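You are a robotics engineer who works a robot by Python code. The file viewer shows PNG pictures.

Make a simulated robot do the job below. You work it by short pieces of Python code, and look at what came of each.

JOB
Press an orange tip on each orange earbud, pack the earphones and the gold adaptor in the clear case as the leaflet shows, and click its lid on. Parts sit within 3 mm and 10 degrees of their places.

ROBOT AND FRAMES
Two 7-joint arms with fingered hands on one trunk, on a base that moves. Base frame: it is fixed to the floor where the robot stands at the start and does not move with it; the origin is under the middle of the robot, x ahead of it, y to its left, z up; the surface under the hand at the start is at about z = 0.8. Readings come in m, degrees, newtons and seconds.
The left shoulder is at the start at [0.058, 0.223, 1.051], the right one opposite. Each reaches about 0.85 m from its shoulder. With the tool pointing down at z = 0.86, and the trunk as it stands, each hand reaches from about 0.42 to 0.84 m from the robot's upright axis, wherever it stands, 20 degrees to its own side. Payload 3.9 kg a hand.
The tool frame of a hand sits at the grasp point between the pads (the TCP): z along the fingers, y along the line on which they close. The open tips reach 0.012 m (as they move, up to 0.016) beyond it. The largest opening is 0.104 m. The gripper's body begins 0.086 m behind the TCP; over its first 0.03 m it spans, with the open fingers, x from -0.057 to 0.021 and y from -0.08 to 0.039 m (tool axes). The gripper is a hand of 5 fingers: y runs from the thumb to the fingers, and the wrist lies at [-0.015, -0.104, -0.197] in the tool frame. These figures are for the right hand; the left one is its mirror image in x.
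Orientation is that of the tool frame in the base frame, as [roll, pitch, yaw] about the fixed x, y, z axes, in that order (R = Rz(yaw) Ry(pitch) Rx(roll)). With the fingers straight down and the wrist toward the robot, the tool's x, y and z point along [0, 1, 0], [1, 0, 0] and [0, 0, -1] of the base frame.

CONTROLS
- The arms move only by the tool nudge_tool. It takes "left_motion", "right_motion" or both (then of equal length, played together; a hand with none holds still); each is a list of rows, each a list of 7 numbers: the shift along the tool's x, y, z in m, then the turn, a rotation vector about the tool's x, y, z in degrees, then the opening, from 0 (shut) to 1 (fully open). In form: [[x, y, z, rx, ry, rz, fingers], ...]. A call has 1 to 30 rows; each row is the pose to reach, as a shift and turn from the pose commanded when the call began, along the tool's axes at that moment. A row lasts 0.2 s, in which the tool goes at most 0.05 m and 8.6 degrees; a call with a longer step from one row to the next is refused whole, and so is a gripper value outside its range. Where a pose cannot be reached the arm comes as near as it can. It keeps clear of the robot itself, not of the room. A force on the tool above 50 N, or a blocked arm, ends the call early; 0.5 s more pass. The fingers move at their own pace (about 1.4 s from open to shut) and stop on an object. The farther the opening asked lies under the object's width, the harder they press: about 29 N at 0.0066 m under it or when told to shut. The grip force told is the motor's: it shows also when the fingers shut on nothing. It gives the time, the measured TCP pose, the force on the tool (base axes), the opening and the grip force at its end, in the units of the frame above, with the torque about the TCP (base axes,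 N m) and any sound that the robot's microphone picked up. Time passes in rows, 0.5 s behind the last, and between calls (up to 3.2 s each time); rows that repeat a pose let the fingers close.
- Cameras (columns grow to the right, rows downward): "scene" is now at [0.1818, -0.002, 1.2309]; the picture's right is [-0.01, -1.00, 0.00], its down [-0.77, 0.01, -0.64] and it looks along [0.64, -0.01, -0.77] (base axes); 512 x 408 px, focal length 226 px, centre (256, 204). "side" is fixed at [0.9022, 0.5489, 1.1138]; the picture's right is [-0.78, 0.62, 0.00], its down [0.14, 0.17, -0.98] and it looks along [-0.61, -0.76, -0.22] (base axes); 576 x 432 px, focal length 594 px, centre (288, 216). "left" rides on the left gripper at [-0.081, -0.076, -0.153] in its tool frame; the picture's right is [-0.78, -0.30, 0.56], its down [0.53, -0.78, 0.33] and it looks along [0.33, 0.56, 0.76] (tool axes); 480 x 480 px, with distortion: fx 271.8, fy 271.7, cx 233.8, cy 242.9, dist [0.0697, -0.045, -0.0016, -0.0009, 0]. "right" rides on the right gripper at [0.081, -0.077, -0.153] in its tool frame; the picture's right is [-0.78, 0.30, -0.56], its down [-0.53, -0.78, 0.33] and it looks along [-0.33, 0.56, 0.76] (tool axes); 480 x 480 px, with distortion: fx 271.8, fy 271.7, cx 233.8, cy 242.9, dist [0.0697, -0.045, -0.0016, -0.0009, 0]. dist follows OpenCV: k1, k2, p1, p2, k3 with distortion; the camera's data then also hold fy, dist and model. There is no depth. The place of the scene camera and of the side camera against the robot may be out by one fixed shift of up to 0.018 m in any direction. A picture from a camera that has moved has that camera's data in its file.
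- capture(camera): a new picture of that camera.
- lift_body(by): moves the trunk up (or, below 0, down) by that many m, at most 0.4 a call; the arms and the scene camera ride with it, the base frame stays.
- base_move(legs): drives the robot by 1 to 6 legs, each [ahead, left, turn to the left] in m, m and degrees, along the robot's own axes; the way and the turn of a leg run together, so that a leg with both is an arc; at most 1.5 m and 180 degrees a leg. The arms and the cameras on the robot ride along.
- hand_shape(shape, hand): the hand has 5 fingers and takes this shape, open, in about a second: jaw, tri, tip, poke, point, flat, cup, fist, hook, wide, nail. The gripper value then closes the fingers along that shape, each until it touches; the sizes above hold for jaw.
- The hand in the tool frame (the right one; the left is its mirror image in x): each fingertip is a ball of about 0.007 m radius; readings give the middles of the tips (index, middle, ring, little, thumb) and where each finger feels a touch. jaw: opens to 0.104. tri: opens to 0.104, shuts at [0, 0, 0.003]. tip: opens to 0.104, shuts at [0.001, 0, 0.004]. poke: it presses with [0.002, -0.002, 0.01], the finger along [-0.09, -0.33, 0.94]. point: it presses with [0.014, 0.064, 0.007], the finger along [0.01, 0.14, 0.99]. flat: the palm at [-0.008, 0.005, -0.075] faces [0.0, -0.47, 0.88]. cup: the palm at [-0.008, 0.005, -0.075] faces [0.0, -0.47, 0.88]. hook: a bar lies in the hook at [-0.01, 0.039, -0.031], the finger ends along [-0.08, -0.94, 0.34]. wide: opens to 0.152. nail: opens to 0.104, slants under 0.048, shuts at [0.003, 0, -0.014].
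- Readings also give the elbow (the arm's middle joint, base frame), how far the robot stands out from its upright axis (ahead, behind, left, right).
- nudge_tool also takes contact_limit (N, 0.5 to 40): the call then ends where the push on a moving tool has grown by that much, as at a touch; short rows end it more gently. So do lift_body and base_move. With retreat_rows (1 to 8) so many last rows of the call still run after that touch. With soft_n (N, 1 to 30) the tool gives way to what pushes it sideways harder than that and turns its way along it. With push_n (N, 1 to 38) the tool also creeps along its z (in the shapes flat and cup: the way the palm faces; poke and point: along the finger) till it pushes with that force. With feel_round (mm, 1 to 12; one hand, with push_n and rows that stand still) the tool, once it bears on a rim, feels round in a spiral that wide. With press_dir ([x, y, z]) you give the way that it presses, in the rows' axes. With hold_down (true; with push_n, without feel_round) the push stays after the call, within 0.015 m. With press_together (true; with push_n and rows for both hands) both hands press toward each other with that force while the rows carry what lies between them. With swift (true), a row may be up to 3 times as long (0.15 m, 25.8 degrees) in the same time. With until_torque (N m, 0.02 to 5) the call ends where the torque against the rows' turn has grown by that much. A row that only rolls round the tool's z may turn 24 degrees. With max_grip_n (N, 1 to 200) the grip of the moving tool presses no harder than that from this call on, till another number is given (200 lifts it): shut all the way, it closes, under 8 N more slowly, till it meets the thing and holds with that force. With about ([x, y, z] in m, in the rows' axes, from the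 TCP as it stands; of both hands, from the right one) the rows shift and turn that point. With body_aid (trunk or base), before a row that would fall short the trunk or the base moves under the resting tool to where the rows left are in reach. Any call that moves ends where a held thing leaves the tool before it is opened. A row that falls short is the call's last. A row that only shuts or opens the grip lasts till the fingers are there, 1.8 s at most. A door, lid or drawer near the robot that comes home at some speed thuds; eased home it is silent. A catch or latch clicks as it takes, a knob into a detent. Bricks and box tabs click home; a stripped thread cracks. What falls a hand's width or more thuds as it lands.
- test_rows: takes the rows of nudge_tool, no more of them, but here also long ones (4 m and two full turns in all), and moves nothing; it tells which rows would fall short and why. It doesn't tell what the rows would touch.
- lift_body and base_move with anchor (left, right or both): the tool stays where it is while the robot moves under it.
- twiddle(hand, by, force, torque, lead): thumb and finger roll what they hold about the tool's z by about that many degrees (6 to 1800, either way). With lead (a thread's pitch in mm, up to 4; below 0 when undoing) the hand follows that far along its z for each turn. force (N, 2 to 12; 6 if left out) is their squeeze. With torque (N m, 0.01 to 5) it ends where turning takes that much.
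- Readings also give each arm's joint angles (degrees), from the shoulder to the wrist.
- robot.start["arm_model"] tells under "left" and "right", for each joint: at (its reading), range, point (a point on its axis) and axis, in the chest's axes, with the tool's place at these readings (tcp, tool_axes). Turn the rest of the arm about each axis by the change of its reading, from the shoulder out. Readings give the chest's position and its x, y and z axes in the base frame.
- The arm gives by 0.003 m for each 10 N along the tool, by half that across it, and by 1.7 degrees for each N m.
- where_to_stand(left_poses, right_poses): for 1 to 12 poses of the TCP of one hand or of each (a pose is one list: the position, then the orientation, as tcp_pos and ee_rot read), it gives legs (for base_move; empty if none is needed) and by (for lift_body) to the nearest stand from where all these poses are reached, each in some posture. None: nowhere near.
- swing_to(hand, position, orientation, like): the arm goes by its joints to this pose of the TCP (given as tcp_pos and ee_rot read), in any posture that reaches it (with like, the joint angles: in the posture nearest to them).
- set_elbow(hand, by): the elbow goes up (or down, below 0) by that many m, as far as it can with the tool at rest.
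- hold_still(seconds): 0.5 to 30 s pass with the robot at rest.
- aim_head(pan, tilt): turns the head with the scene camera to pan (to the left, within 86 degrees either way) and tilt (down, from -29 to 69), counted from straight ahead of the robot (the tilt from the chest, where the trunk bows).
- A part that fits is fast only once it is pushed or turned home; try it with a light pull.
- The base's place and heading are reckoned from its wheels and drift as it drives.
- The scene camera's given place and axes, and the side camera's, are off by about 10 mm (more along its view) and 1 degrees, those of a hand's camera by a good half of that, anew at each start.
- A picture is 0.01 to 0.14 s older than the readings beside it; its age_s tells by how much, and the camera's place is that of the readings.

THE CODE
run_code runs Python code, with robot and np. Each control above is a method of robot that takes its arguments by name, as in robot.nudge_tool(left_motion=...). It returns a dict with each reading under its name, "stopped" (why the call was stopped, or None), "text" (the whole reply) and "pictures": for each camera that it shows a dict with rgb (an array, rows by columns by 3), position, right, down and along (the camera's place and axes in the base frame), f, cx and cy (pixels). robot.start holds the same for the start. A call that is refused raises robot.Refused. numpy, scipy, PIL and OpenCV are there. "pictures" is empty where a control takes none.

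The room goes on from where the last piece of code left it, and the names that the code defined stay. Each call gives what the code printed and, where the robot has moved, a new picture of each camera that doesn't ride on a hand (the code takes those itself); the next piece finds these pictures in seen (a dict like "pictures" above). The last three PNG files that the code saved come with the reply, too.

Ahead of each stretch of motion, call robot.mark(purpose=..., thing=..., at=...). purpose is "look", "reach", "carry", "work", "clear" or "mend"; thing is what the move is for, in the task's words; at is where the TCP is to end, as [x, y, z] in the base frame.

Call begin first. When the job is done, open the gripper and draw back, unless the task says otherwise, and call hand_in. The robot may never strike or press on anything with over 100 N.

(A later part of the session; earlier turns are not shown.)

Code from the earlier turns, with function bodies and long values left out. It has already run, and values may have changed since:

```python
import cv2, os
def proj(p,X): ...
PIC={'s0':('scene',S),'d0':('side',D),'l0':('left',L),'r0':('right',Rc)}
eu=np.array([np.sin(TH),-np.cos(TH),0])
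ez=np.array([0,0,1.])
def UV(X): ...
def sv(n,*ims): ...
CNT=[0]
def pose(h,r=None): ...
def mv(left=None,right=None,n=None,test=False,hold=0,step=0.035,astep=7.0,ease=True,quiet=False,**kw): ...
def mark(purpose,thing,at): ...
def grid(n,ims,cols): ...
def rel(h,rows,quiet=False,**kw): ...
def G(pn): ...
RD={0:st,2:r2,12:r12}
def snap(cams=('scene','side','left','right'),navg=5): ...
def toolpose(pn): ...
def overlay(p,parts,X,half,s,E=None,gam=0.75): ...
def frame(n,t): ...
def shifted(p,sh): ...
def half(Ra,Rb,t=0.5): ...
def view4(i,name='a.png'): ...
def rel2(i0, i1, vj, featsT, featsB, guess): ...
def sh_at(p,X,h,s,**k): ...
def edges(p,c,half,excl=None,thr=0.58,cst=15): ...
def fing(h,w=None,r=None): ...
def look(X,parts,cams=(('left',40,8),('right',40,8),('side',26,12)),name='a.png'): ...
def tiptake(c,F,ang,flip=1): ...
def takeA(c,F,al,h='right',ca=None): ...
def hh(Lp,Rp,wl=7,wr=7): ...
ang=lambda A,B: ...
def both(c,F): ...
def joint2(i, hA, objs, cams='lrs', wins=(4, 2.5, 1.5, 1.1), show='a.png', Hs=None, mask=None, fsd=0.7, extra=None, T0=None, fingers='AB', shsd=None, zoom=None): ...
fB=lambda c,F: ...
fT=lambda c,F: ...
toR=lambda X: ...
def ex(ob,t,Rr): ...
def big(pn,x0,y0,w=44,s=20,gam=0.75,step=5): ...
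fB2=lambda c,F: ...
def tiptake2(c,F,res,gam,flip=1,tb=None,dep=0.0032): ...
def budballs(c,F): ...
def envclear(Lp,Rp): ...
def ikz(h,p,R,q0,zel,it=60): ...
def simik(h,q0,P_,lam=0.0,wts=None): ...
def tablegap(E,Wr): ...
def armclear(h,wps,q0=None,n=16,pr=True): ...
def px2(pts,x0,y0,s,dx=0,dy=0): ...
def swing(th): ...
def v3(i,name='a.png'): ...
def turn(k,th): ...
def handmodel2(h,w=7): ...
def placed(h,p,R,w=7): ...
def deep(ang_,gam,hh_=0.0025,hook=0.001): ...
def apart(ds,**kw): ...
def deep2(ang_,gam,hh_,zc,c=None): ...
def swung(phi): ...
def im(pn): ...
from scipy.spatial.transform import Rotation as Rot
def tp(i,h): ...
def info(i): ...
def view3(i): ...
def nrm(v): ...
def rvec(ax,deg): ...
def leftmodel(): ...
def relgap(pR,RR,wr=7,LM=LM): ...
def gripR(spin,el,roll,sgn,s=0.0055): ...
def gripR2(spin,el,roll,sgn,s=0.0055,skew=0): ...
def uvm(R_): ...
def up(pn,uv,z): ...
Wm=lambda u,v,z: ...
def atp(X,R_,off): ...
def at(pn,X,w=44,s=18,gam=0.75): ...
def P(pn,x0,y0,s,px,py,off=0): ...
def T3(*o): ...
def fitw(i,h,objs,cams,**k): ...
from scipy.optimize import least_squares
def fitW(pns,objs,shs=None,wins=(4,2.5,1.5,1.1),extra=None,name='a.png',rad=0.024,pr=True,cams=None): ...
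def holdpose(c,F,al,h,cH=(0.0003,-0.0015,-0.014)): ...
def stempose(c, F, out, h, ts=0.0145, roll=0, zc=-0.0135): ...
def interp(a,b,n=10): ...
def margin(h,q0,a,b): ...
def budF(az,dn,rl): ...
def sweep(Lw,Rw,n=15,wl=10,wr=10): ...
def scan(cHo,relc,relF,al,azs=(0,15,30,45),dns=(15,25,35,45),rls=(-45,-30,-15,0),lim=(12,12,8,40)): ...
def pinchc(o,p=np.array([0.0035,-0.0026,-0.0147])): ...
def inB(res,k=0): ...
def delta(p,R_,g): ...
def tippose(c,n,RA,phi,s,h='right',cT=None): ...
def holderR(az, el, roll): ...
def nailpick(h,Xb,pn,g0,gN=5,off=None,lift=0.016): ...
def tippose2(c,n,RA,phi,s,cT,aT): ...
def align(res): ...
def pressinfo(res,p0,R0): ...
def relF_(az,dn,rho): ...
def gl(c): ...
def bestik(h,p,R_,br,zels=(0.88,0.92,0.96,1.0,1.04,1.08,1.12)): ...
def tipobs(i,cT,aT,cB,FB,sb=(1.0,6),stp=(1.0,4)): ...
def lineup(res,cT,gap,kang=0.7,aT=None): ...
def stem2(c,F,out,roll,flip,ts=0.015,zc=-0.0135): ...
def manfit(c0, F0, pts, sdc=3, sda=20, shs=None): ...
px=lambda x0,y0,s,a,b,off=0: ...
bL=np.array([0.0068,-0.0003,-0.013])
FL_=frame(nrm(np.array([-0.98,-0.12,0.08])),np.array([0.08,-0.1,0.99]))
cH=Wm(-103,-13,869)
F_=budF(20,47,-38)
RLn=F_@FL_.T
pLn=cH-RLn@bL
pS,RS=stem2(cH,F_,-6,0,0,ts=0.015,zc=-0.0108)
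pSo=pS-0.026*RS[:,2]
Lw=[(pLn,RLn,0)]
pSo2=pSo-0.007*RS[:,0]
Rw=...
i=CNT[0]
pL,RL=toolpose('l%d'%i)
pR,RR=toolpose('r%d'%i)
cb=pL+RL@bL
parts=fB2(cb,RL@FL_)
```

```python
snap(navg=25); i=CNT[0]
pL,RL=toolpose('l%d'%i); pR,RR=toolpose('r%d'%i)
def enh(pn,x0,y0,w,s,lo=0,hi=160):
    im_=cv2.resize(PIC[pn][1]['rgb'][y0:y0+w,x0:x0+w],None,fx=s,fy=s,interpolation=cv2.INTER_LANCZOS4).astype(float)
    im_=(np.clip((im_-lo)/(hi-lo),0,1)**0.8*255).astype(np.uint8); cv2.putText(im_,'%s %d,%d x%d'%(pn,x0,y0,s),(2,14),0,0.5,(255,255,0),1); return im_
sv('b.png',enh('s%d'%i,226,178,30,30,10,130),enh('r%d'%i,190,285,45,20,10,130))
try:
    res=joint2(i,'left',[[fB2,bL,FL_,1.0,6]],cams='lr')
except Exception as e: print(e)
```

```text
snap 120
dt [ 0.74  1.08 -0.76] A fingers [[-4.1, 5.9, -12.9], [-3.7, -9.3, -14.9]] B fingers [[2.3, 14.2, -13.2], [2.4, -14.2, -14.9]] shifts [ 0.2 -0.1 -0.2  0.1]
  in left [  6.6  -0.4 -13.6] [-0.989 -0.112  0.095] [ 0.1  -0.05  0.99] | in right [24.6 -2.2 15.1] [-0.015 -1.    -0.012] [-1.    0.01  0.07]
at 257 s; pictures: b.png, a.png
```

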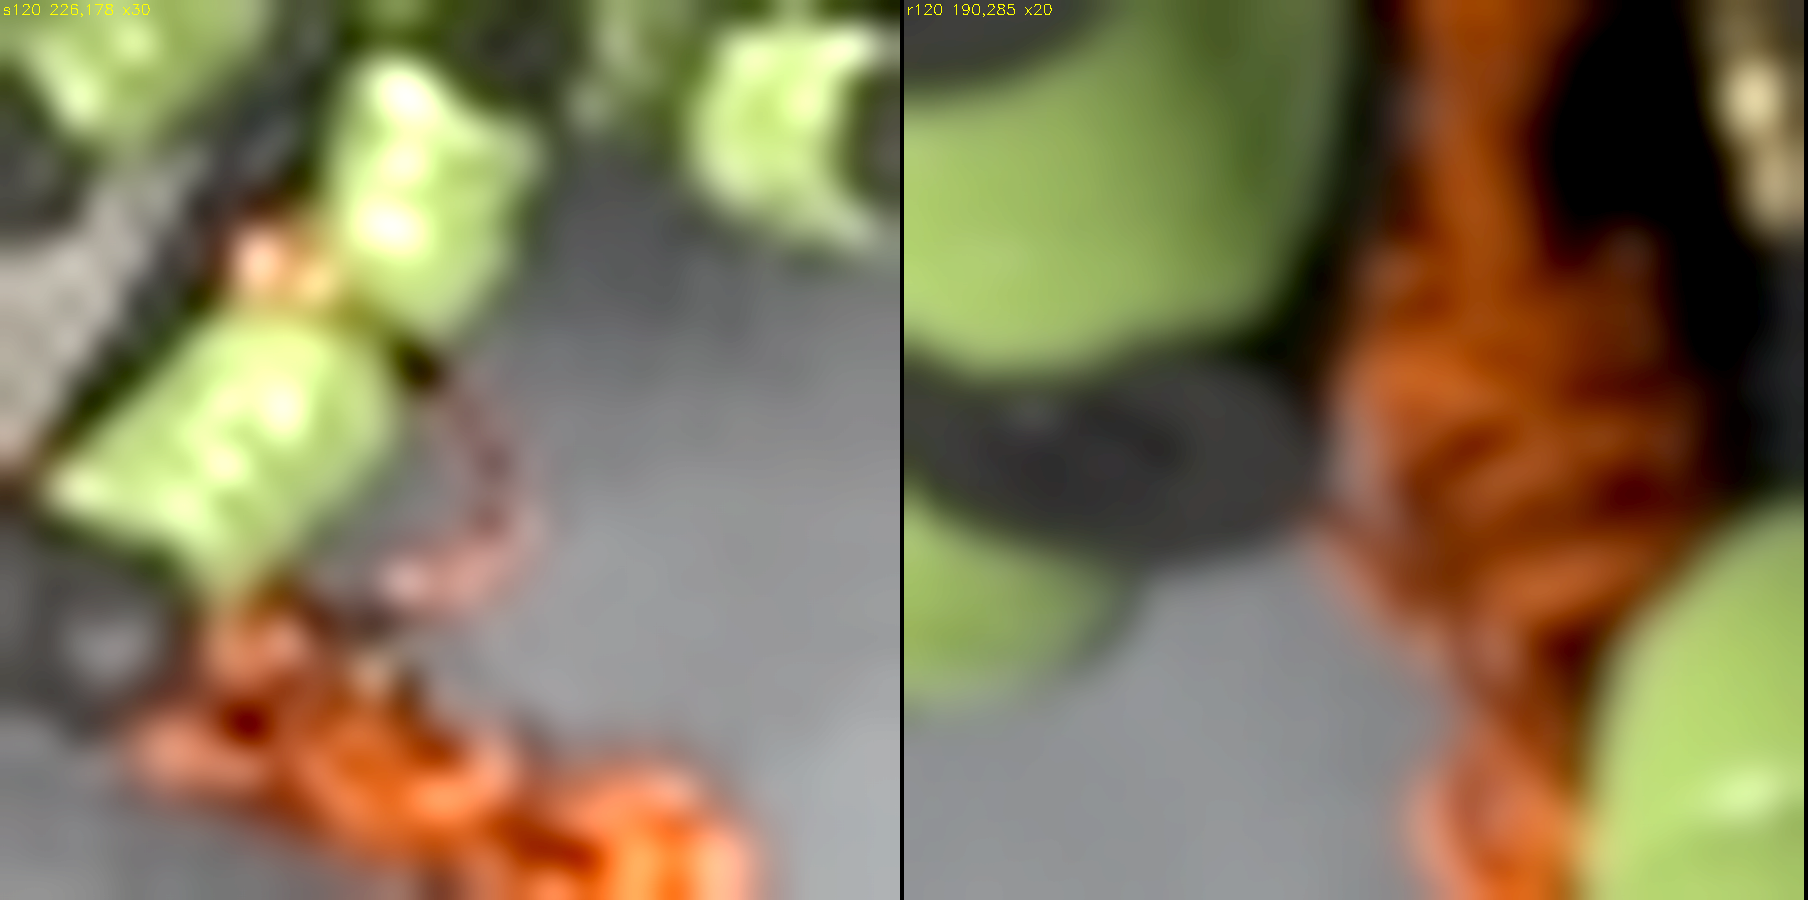

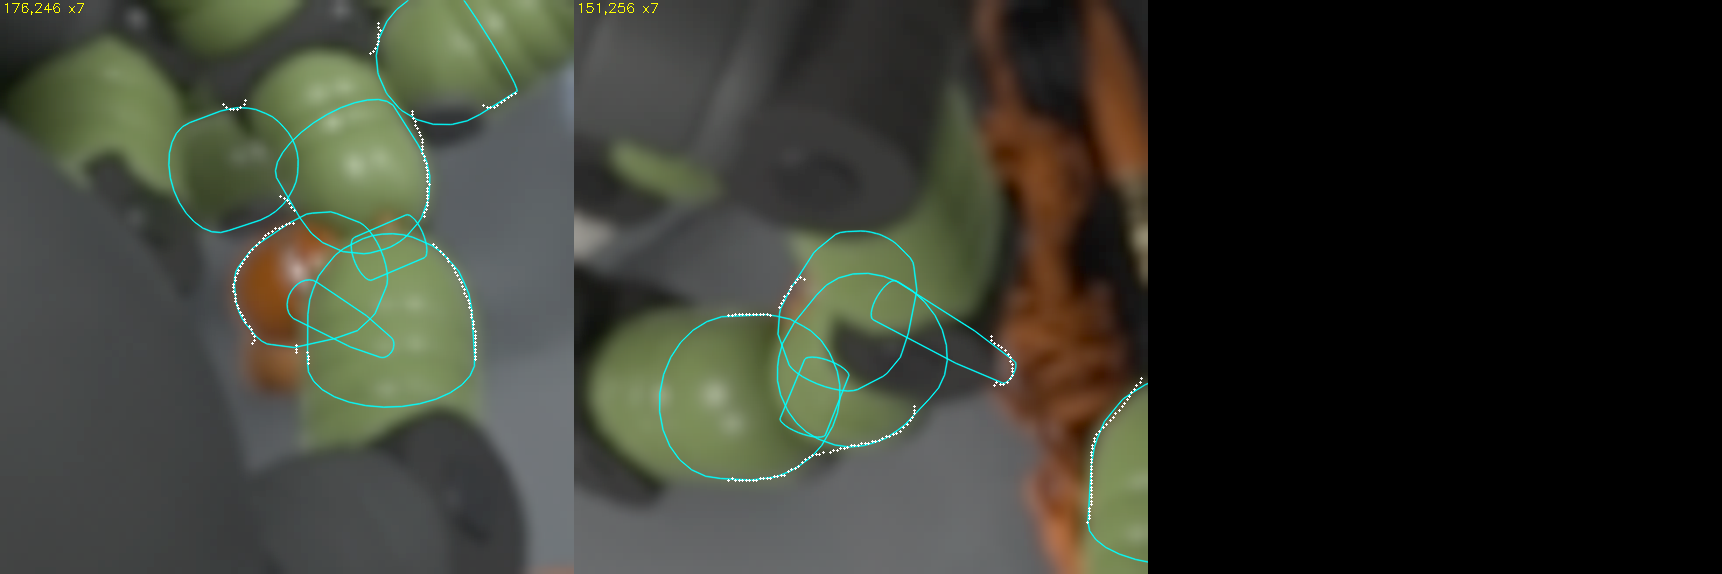

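```python
print([k for k in res.keys()])
# corrected right camera: right tool pose as fitted in the left frame
pRc=pL+RL@res['t']; RRc=RL@res['R']
def camfor(pn,ptool,Rtool_):
    g=dict(G(pn)); p0_,R0_=toolpose(pn); Q=Rtool_@R0_.T
    g['position']=ptool+Q@(np.array(g['position'])-p0_)
    for k in ('right','down','along'): g[k]=Q@np.array(g[k])
    return g
gR=camfor('r120',pRc,RRc); gL=G('l120'); gS=G('s120')
c0=pL+RL@np.array([0.0066,-0.0004,-0.0136]); F0=RL@frame(np.array([-0.989,-0.112,0.095]),np.array([0.1,-0.05,0.99]))
pin=pL+RL@np.array([-0.0039,-0.0017,-0.0139]); ubody=proj(gL,c0)[0]
def line_d(g,a,b,u):
    A_,B_=proj(g,a)[0],proj(g,b)[0]; d=nrm(B_-A_); return d[0]*(u-A_)[1]-d[1]*(u-A_)[0]
def rs(x):
    c=c0+x[:3]/1000; F=Rot.from_rotvec(np.radians(x[3:6])).as_matrix()@F0; e=c+0.0185*F[:,1]
    r_=[x[:3]/2,x[3:6]/15,(proj(gL,c)[0]-ubody)/0.4]
    v=pin-c; v=v-(v@F[:,0])*F[:,0]; r_.append(v*1000/1.2)
    r_.append([line_d(gR,c,e,px(190,285,20,1335,535,904))/1.0])
    sh=x[6:8]; r_.append((proj(gS,pin)[0]+sh-px(226,178,30,352,318))/0.5)
    r_.append([line_d(gS,c,e,px(226,178,30,450,392)-sh)/0.4,line_d(gS,c,e,px(226,178,30,485,440)-sh)/0.6])
    return np.concatenate(r_)
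z=least_squares(rs,np.zeros(8)); x=z.x; print(x.round(1),z.fun.round(1))
cb=c0+x[:3]/1000; Fb=Rot.from_rotvec(np.radians(x[3:6])).as_matrix()@F0
C=np.linalg.inv(z.jac.T@z.jac); print('sd',np.sqrt(np.diag(C)).round(1))
print('in L',RL.T@(cb-pL)*1000,(RL.T@Fb).T.round(2)); print('in R',RRc.T@(cb-pRc)*1000,(RRc.T@Fb).T.round(2),'stem15',RRc.T@(cb+0.015*Fb[:,1]-pRc)*1000)
parts=fB2(cb,Fb)
grid('a.png',[overlay(g,parts,cb,h_,s_,np.zeros((0,2))) for g,h_,s_ in ((gL,35,9),(gR,45,7),(shifted(gS,x[6:8]),20,16))],3)
```

```text
['ob', 't', 'R', 'vs', 'x', 'FP']
[-0.1  0.1  0.1  0.6  5.2 -6.1  0.1 -0.1] [-0.1  0.1  0.   0.   0.3 -0.4  0.  -0.  -0.   0.1  0.   0.   0.1 -0.1 -0.4  0.6]
sd [1.  0.9 0.8 4.8 4.5 6.8 0.5 0.5]
in L [  6.515  -0.478 -13.737] [[-0.99 -0.11 -0.01]
 [ 0.01 -0.15  0.99]
 [-0.11  0.98  0.15]]
in R [24.8   -2.211 15.208] [[ 0.09 -1.   -0.01]
 [-0.98 -0.09  0.15]
 [-0.15 -0.   -0.99]] stem15 [10.041 -3.547 17.527]
at 257 s; pictures: a.png
```

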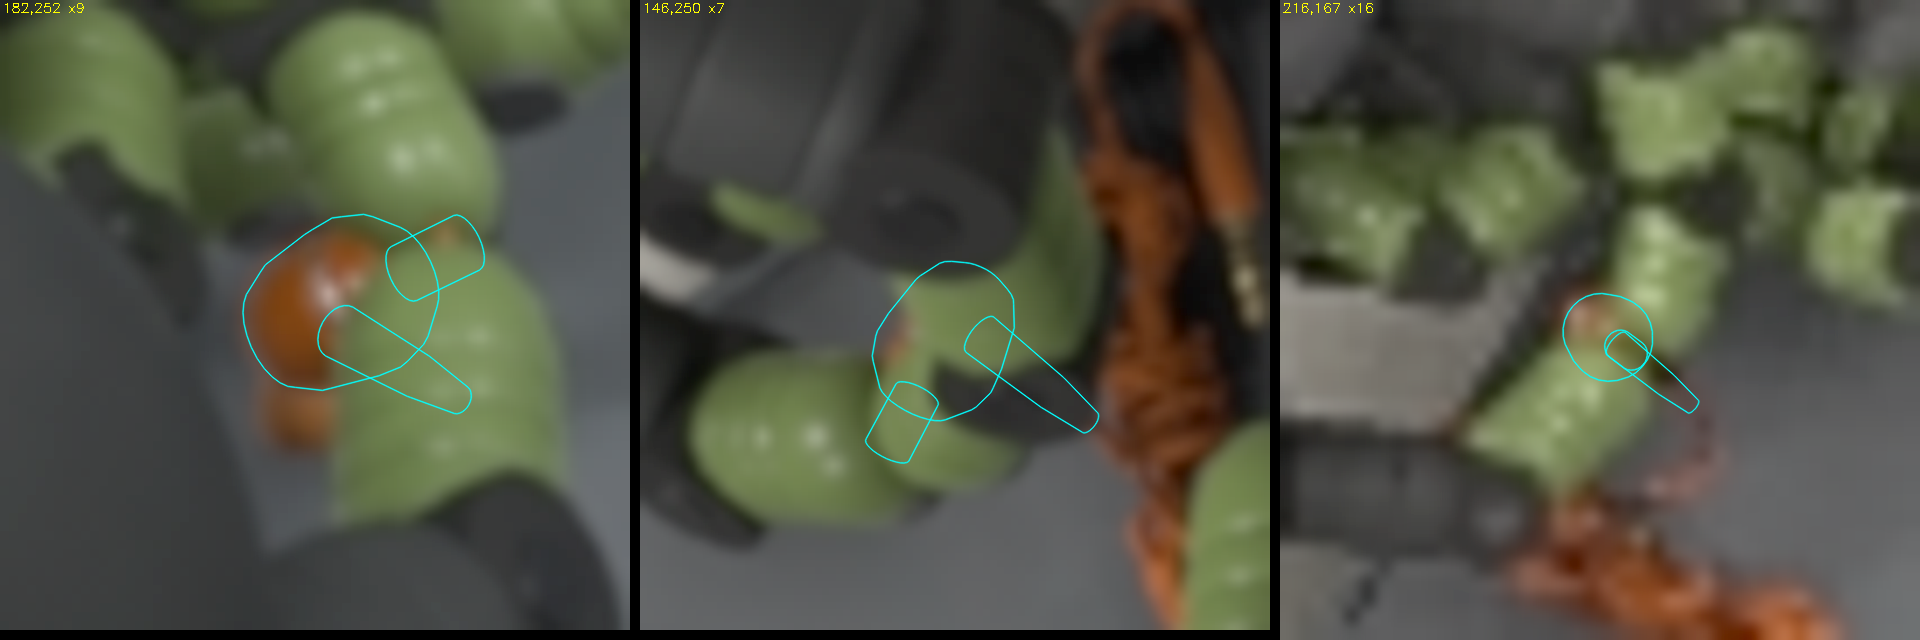

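```python
for ts in (0.013,0.014,0.015):
  for ry in (0,6):
    Q=rvec(np.array([0,1.,0]),ry)
    Rn2=RRc@Q; pn2=cb+ts*Fb[:,1]-Rn2@np.array([0.003,-0.0012,-0.0112])
    print(ts,ry,(RRc.T@(pn2-pRc)*1000).round(1),[hh((pL,RL),(pn2-k*Rn2[:,2]-0.2*k*Rn2[:,0],Rn2),0,14)[0] for k in (0.02,0.01,0)],hh((pL,RL),(pn2,Rn2),0,1)[0],round(envclear((pL,RL),(pn2,Rn2))))
```

```text
0.013 0 [ 9.  -2.2 28.4] [(np.float64(5.6), 'Lindex-Rthumb'), (np.float64(1.9), 'Linail-Rthumb'), (np.float64(-0.1), 'Linail-Rthumb')] (np.float64(-0.9), 'Linail-Rthumb') 17
0.013 6 [10.2 -2.2 28.7] [(np.float64(7.8), 'Lindex-Rthumb'), (np.float64(3.3), 'Linail-Rthumb'), (np.float64(0.4), 'Linail-Rthumb')] (np.float64(-0.4), 'Linail-Rthumb') 12
0.014 0 [ 8.  -2.3 28.6] [(np.float64(6.5), 'Lindex-Rthumb'), (np.float64(2.9), 'Linail-Rthumb'), (np.float64(0.9), 'Linail-Rthumb')] (np.float64(0.1), 'Linail-Rthumb') 17
0.014 6 [ 9.2 -2.3 28.8] [(np.float64(8.8), 'Lindex-Rthumb'), (np.float64(4.3), 'Linail-Rthumb'), (np.float64(1.3), 'Linail-Rthumb')] (np.float64(0.6), 'Linail-Rthumb') 11
0.015 0 [ 7.  -2.3 28.7] [(np.float64(7.4), 'Lindex-Rthumb'), (np.float64(3.9), 'Linail-Rthumb'), (np.float64(1.9), 'Linail-Rthumb')] (np.float64(1.1), 'Linail-Rthumb') 16
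0.015 6 [ 8.2 -2.3 29. ] [(np.float64(9.7), 'Lindex-Rthumb'), (np.float64(5.3), 'Linail-Rthumb'), (np.float64(2.3), 'Linail-Rthumb')] (np.float64(1.5), 'Linail-Rthumb') 11
at 257 s; pictures: none, as the robot has not moved
```

```python
d=np.array([0.0068,-0.0023,0.0287])
mark('mend','left earbud',pR+RR@d)
r=rel('right',[[0.002,-0.0023,0.011,0,0,0,0.13],[0.0045,-0.0023,0.021,0,0,0,0.13],[0.006,-0.0023,0.026,0,0,0,0.13],[*d,0,0,0,0.13]],contact_limit=2.2)
snap(navg=15); i=CNT[0]; info(i)
pL,RL=toolpose('l%d'%i); pR,RR=toolpose('r%d'%i)
bL=np.array([0.0065,-0.0005,-0.0137]); FL_=frame(np.array([-0.99,-0.11,-0.01]),np.array([0.01,-0.15,0.99]))
res=joint2(i,'left',[[fB2,bL,FL_,0.5,2]],cams='lr')
cb_,Fb_=inB(res,0); print('stem15 in R',(cb_+0.015*Fb_[:,1])*1000)
sv('b.png',enh('s%d'%i,222,174,36,24,10,150),enh('r%d'%i,200,265,70,13,10,150))
```

```text
stopped: None | clock 259.1 | {'left_touch': [[-0.002, 0.0028, -0.0143], None, None, None, [-0.001, -0.0043, -0.015]], "right joints allow a turn about the tool's z of": [100.0, -90.0], 'stops so far': 1}
right uvz [-96.009 -18.64  847.4  ] rot [-145.4, -42.0, 94.2] F [0.1, 1.0, 0.3] T [-0.02, -0.01, 0.04] w 0.0142 gf 0.0 idx [0.0025, 0.014, -0.0126] th [0.0028, -0.0148, -0.0146] q [87.0, 27.0, -78.5, 77.7, 107.8, -62.5, 39.2]
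snap 121
121 w 0.0 0.0142 gf 6.7 0.0
   Rtouch None None Rtips [0.0025, 0.014, -0.0126] [0.0028, -0.0148, -0.0146]
   Ltouch [-0.002, 0.0028, -0.0143] [-0.001, -0.0043, -0.015] Ltips [-0.0043, 0.006, -0.0128] [-0.0043, -0.0091, -0.0151]
   F on L in L [ 0.23  -0.238 -0.246] F on R in R [0.936 0.392 0.264] TL [-0.02, 0.0, -0.02] TR [-0.02, -0.01, 0.04]
dt [-0.43  0.38 -0.17] A fingers [[-4.3, 6.0, -12.8], [-4.3, -9.0, -15.3]] B fingers [[1.8, 12.6, -12.3], [2.5, -14.5, -15.0]] shifts [-0.   0.  -0.1 -0.3]
  in left [  6.5  -0.5 -13.5] [-0.994 -0.109 -0.027] [-0.01 -0.14  0.99] | in right [ 15.9   0.1 -15.4] [ 0.109 -0.994 -0.016] [-0.98 -0.11  0.14]
stem15 in R [  1.116  -1.584 -13.366]
at 259 s; pictures: scene, side, a.png, b.png
```

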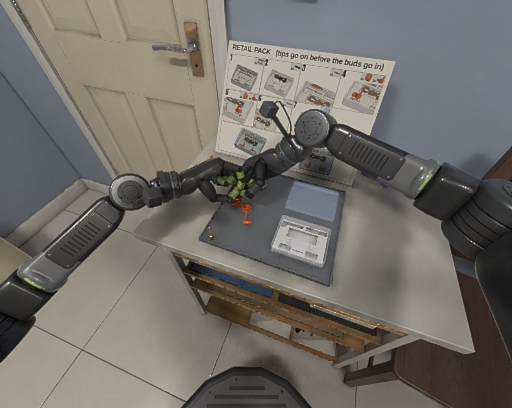

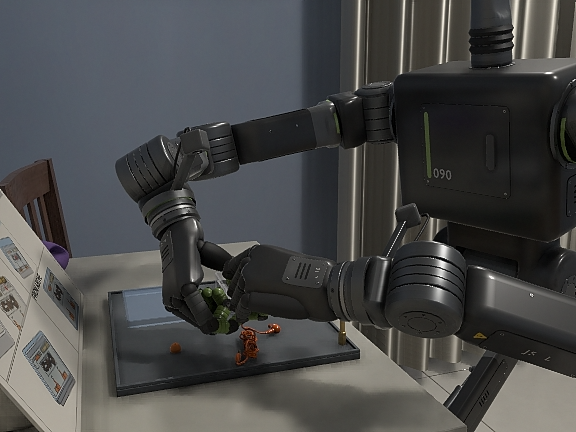

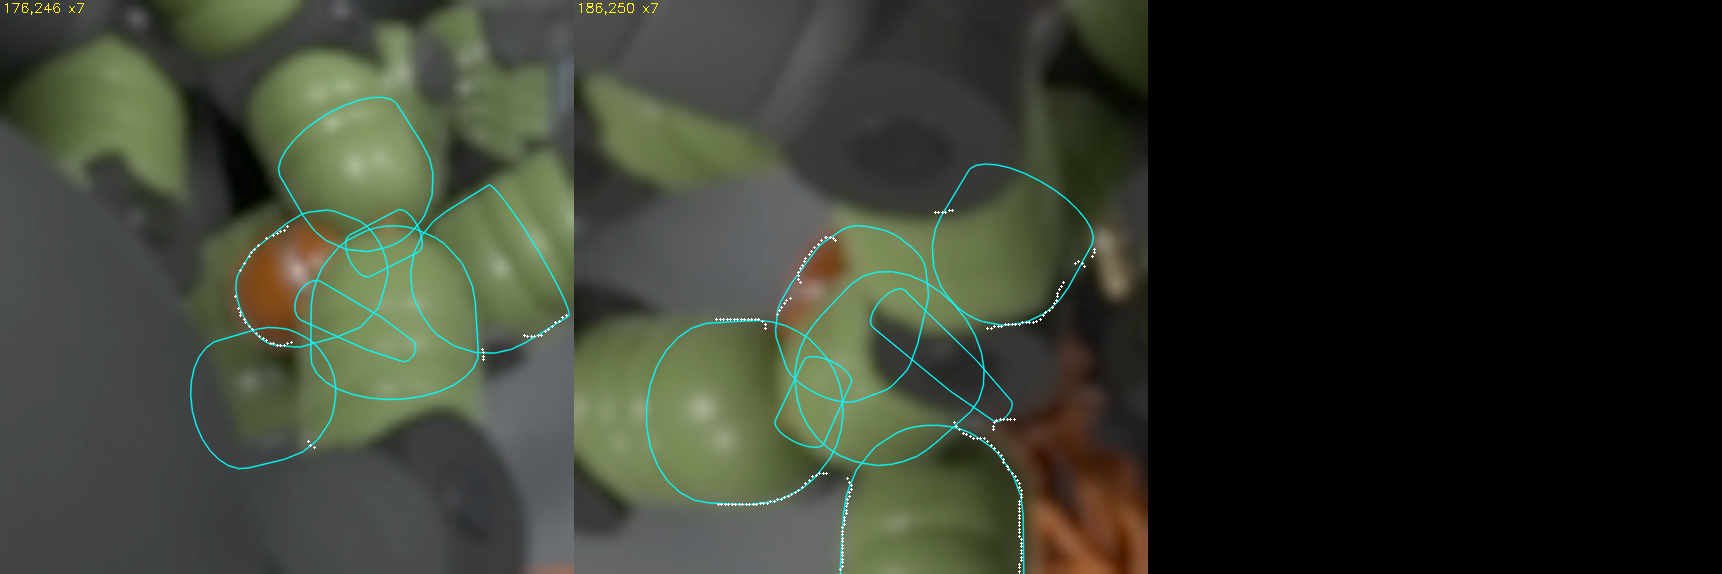

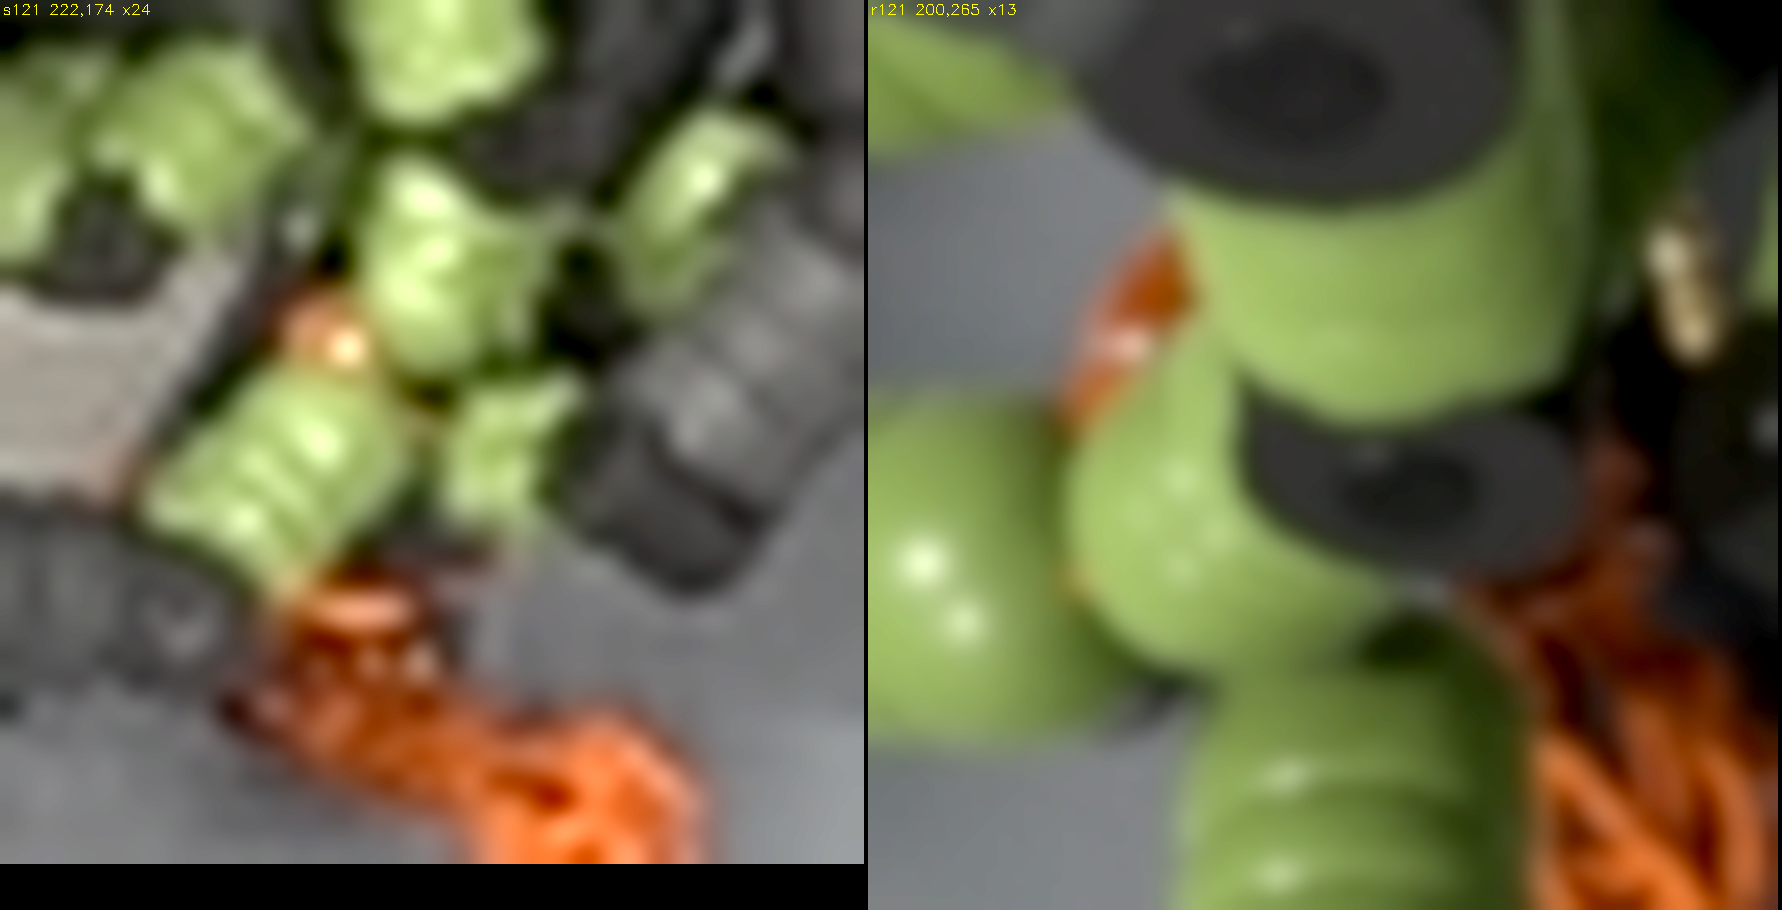

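```python
r=rel('right',[[-0.0005,0,-0.0013,0,0,0,0.09],[-0.0005,0,-0.0013,0,0,0,0]],max_grip_n=7)
r=rel('right',[[0]*7]*2,max_grip_n=7)
snap(navg=12); i=CNT[0]; info(i)
sv('b.png',big('l%d'%i,185,250,70,12,gam=0.7),enh('r%d'%i,200,265,70,12,10,150))
```

```text
stopped: None | clock 260.8 | {'left_touch': [[-0.0014, 0.0022, -0.014], None, None, None, [-0.0013, -0.0038, -0.015]], 'right_touch': [[0.0064, 0.0003, -0.0118], None, None, None, [0.0033, -0.0043, -0.0119]], "right joints allow a turn about the tool's z of": [100.0, -80.0], 'stops so far': 1}
right uvz [-95.334 -17.316 848.3  ] rot [-145.4, -42.0, 94.2] F [0.8, -0.2, 0.8] T [0.02, 0.03, 0.01] w 0.0002 gf 4.8 idx [0.0047, 0.0049, -0.0148] th [0.0032, -0.0087, -0.0171] q [87.0, 27.0, -78.4, 77.5, 107.9, -62.7, 39.0]
stopped: None | clock 261.3 | {'left_mean force': [-1.08, -0.11, 0.45], 'left_touch': [[-0.002, 0.0017, -0.0145], None, None, None, [-0.0017, -0.0044, -0.0138]], 'right_mean force': [1.03, -0.41, -0.28], 'right_touch': [[0.005, -0.0004, -0.0112], None, None, None, [0.0031, -0.0039, -0.0112]], "right joints allow a turn about the tool's z of": [100.0, -80.0], 'stops so far': 1}
right uvz [-95.334 -17.316 848.4  ] rot [-145.4, -42.0, 94.2] F [2.1, -0.5, 0.2] T [0.01, -0.01, -0.03] w 0.0 gf 3.2 idx [0.0039, 0.0041, -0.0135] th [0.0027, -0.0089, -0.0159] q [87.0, 27.0, -78.4, 77.5, 107.9, -62.8, 39.0]
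snap 122
122 w 0.0001 0.0 gf 5.8 3.2
   Rtouch [0.005, -0.0004, -0.0112] [0.0031, -0.0039, -0.0112] Rtips [0.0039, 0.0041, -0.0135] [0.0027, -0.0089, -0.0159]
   Ltouch [-0.002, 0.0017, -0.0145] [-0.0017, -0.0044, -0.0138] Ltips [-0.0037, 0.006, -0.0149] [-0.0041, -0.0087, -0.016]
   pinch->bud in L [ 8.922 -1.186 14.906] 17.4
   F on L in L [-0.687 -0.87  -0.003] F on R in R [-0.351  1.361 -1.65 ] TL [0.02, 0.01, 0.03] TR [0.01, -0.01, -0.03]
at 261 s; pictures: scene, side, b.png
```

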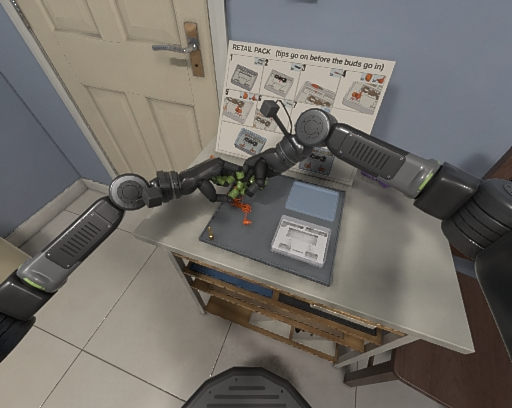

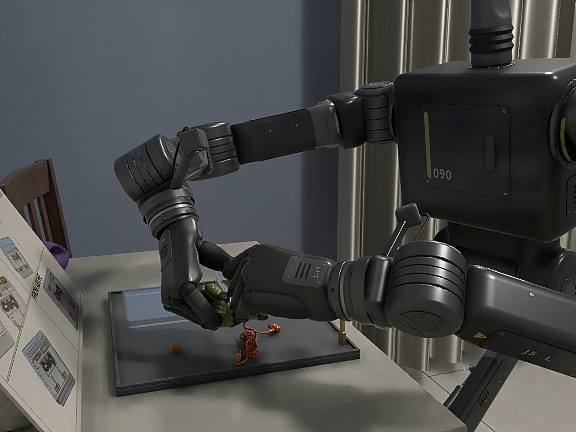

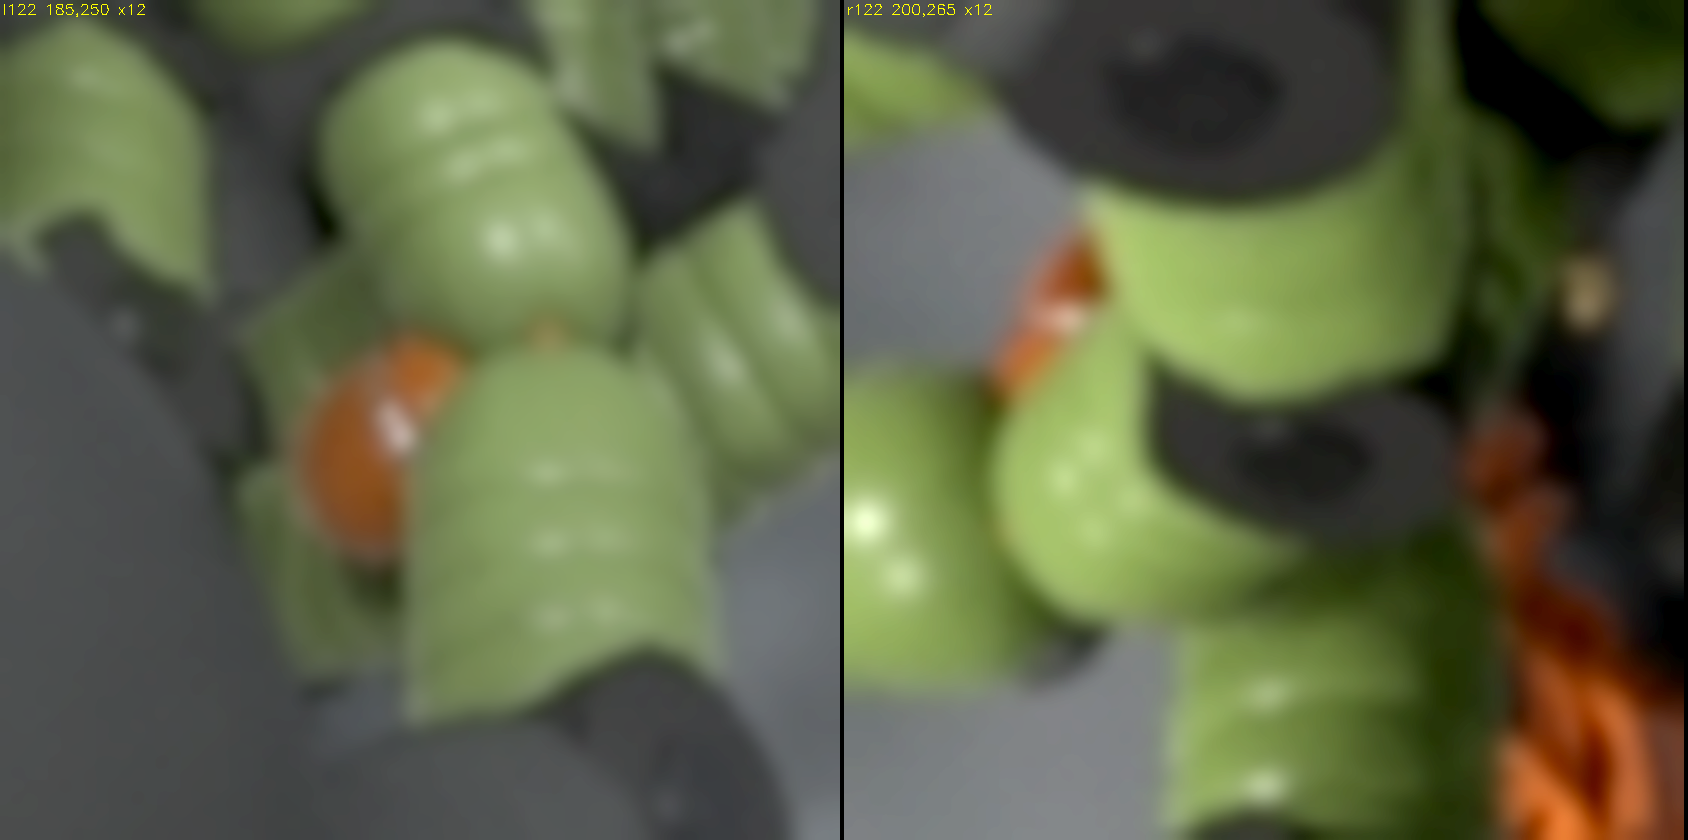

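```python
for k in sorted(RD):
    r_=RD[k]
    if r_['right_grip_width']<0.002 and r_.get('right_touch') and r_['right_touch'][0] and r_['right_touch'][4]:
        print(k,r_['clock'],r_['right_grip_width'],r_['right_grasp_force'],r_['right_touch'][0],r_['right_touch'][4],r_['right_fingertips'][0],r_['right_fingertips'][4])
pR,RR=toolpose('r122'); print(RR.T@np.array(RD[122]['right_mean force']))
```

```text
14 29.5 0.0009 3.8 [0.0038, 0.0027, 0.0073] [0.0016, -0.0071, 0.0065] [0.0021, 0.0073, 0.0054] [-0.0003, -0.0116, 0.0033]
86 179.9 0.0 7.2 [0.0034, -0.0003, -0.014] [0.0029, -0.0045, -0.0148] [0.0041, 0.0041, -0.0144] [0.0019, -0.0101, -0.0147]
87 184.1 0.0 7.4 [0.0043, -0.0003, -0.0144] [0.0028, -0.0049, -0.0151] [0.0041, 0.0041, -0.0144] [0.0019, -0.0101, -0.0147]
88 185.2 0.0 6.5 [0.0035, 0.0005, -0.0149] [0.0032, -0.0035, -0.015] [0.0041, 0.0041, -0.0144] [0.0019, -0.0101, -0.0147]
89 187.5 0.0 7.2 [0.0024, -0.0002, -0.0135] [0.0026, -0.0037, -0.0139] [0.0046, 0.0041, -0.0138] [0.0028, -0.01, -0.0154]
122 261.3 0.0 3.2 [0.005, -0.0004, -0.0112] [0.0031, -0.0039, -0.0112] [0.0039, 0.0041, -0.0135] [0.0027, -0.0089, -0.0159]
[-0.548  0.754 -0.662]
at 261 s; pictures: none, as the robot has not moved
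```

```python
r=rel('left',[[0,0,0,0,0,0,0.05],[0,0,0,0,0,0,0.11],[0,0,0,0,0,0,0.16]])
snap(navg=12); i=CNT[0]; info(i)
res=joint2(i,'left',[[fB2,bL,FL_,2,10]],cams='lr')
sv('b.png',big('l%d'%i,185,250,70,12,gam=0.7),big('r%d'%i,190,260,70,12,gam=0.6))
```

```text
stopped: None | clock 263.2 | {'left_mean force': [-0.35, 0.19, 0.22], 'right_mean force': [0.38, -0.39, -0.08], 'right_touch': [[0.0043, -0.001, -0.0105], None, None, None, [0.0035, -0.0037, -0.0098]], "left joints allow a turn about the tool's z of": [160.0, 0.0], 'stops so far': 1}
left uvz [-88.919 -13.075 864.5  ] rot [139.1, 33.1, 31.4] F [1.0, -0.8, 0.0] T [0.0, -0.02, -0.02] w 0.0169 gf 0.1 idx [-0.0028, 0.0158, -0.0132] th [-0.0033, -0.016, -0.0159] q [47.4, 34.4, -39.8, 101.3, 92.4, -36.7, -6.4]
snap 123
123 w 0.0169 0.0 gf 0.1 3.3
   Rtouch [0.0043, -0.001, -0.0105] [0.0035, -0.0037, -0.0098] Rtips [0.0039, 0.0041, -0.0135] [0.0027, -0.0089, -0.0159]
   Ltouch None None Ltips [-0.0028, 0.0158, -0.0132] [-0.0033, -0.016, -0.0159]
   F on L in L [0.366 1.066 0.608] F on R in R [-1.027 -0.774 -0.589] TL [0.0, -0.02, -0.02] TR [0.02, -0.02, 0.04]
dt [-0.29  0.65 -0.79] A fingers [[-2.4, 14.3, -13.6], [-3.3, -15.7, -15.2]] B fingers [[3.8, 4.0, -13.6], [2.3, -9.4, -16.0]] shifts [-0.1 -0.3 -0.1 -0.1]
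  in left [  4.8  -1.7 -13.7] [-1.     0.025 -0.   ] [-0.   -0.15  0.99] | in right [ 17.1  -2.8 -12.7] [ 0.08  -0.986 -0.149] [-0.98 -0.1   0.15]
at 263 s; pictures: scene, side, a.png, b.png
```

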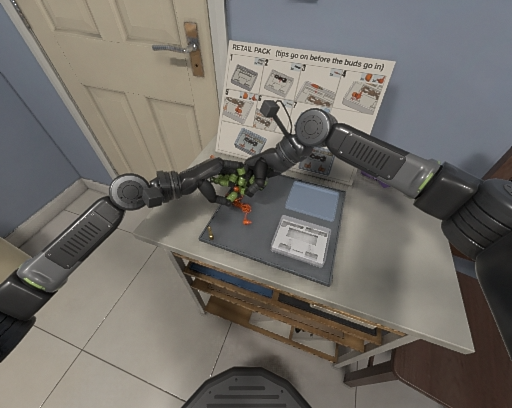

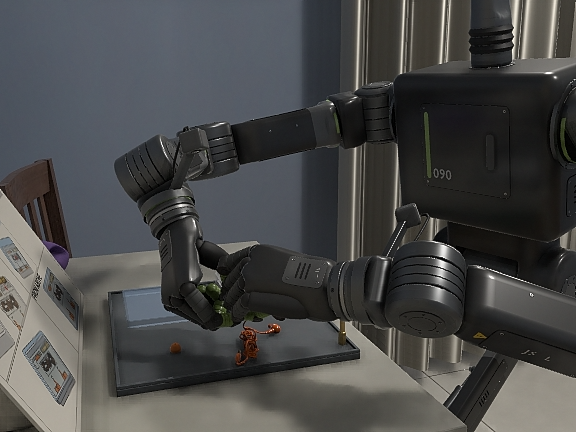

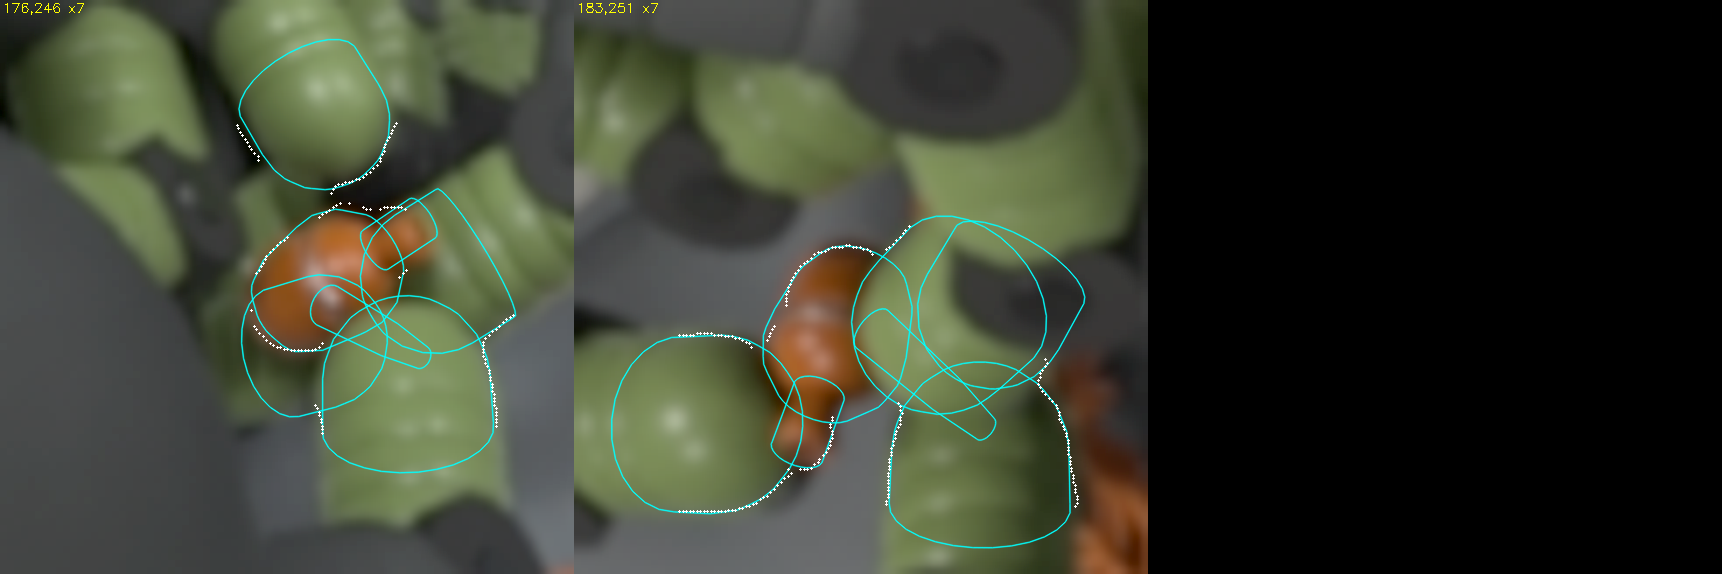

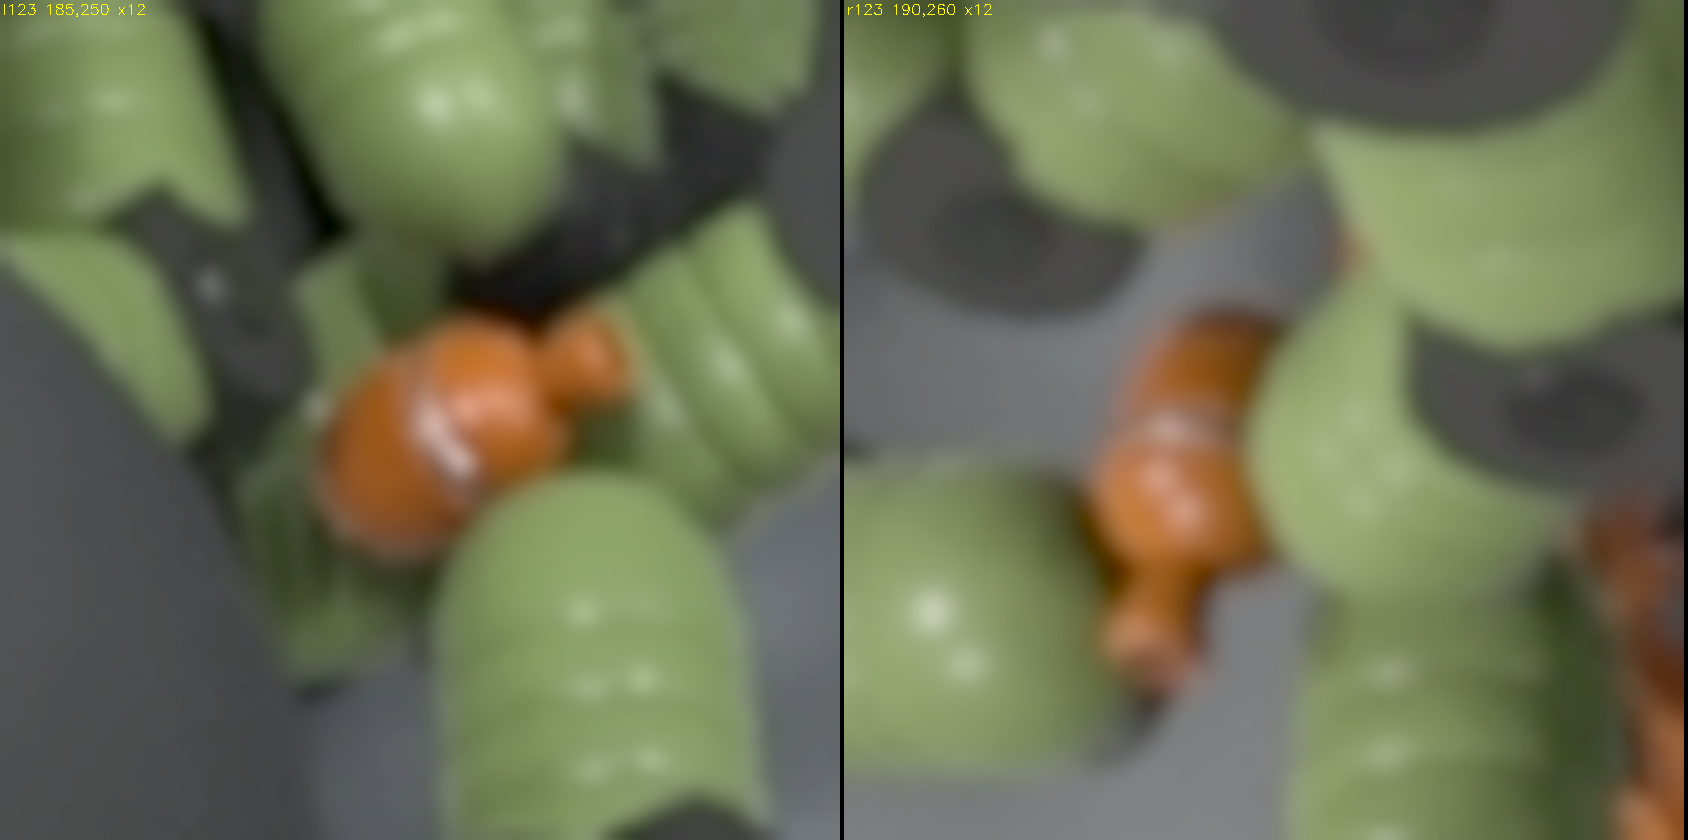

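```python
r=rel('left',[[0.004,-0.0004,0,0,0,0,0.15],[0.0078,-0.0004,-0.0002,0,0,0,0.14]])
snap(navg=12); i=CNT[0]; info(i)
res=joint2(i,'left',[[fB2,np.array([-0.003,-0.0013,-0.0135]),frame(np.array([-1,0.025,0]),np.array([0,-0.15,0.99])),2,8]],cams='lr')
sv('b.png',big('l%d'%i,195,245,70,12,gam=0.7),big('r%d'%i,190,260,70,12,gam=0.6))
```

```text
stopped: None | clock 264.3 | {'right_touch': [[0.004, -0.0004, -0.0107], None, None, None, [0.0038, -0.0043, -0.0096]], "left joints allow a turn about the tool's z of": [160.0, -170.0], 'stops so far': 1}
left uvz [-94.253  -9.425 860.7  ] rot [139.1, 33.1, 31.5] F [-0.7, 0.0, 0.5] T [0.02, 0.02, 0.02] w 0.0147 gf 0.0 idx [-0.0031, 0.0138, -0.0139] th [-0.0036, -0.0146, -0.0148] q [47.2, 33.9, -39.3, 99.6, 94.0, -37.3, -8.9]
snap 124
124 w 0.0147 0.0 gf 0.0 3.4
   Rtouch [0.004, -0.0004, -0.0107] [0.0038, -0.0043, -0.0096] Rtips [0.0039, 0.0041, -0.0135] [0.0027, -0.0089, -0.0159]
   Ltouch None None Ltips [-0.0031, 0.0138, -0.0139] [-0.0036, -0.0146, -0.0148]
   F on L in L [-0.773 -0.216 -0.31 ] F on R in R [ 0.452 -0.633 -0.703] TL [0.02, 0.02, 0.02] TR [-0.02, 0.0, 0.0]
dt [-0.09  2.24 -0.98] A fingers [[-3.1, 13.2, -13.5], [-3.5, -14.1, -15.4]] B fingers [[4.0, 4.3, -13.6], [2.2, -9.5, -16.0]] shifts [ 0.   0.1 -0.  -0.2]
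  in left [ -2.7  -0.3 -13.6] [-1.     0.014  0.01 ] [ 0.01 -0.03  1.  ] | in right [ 16.7  -1.4 -12.6] [ 0.07  -0.988 -0.136] [-1.   -0.08  0.04]
at 264 s; pictures: scene, side, a.png, b.png
```

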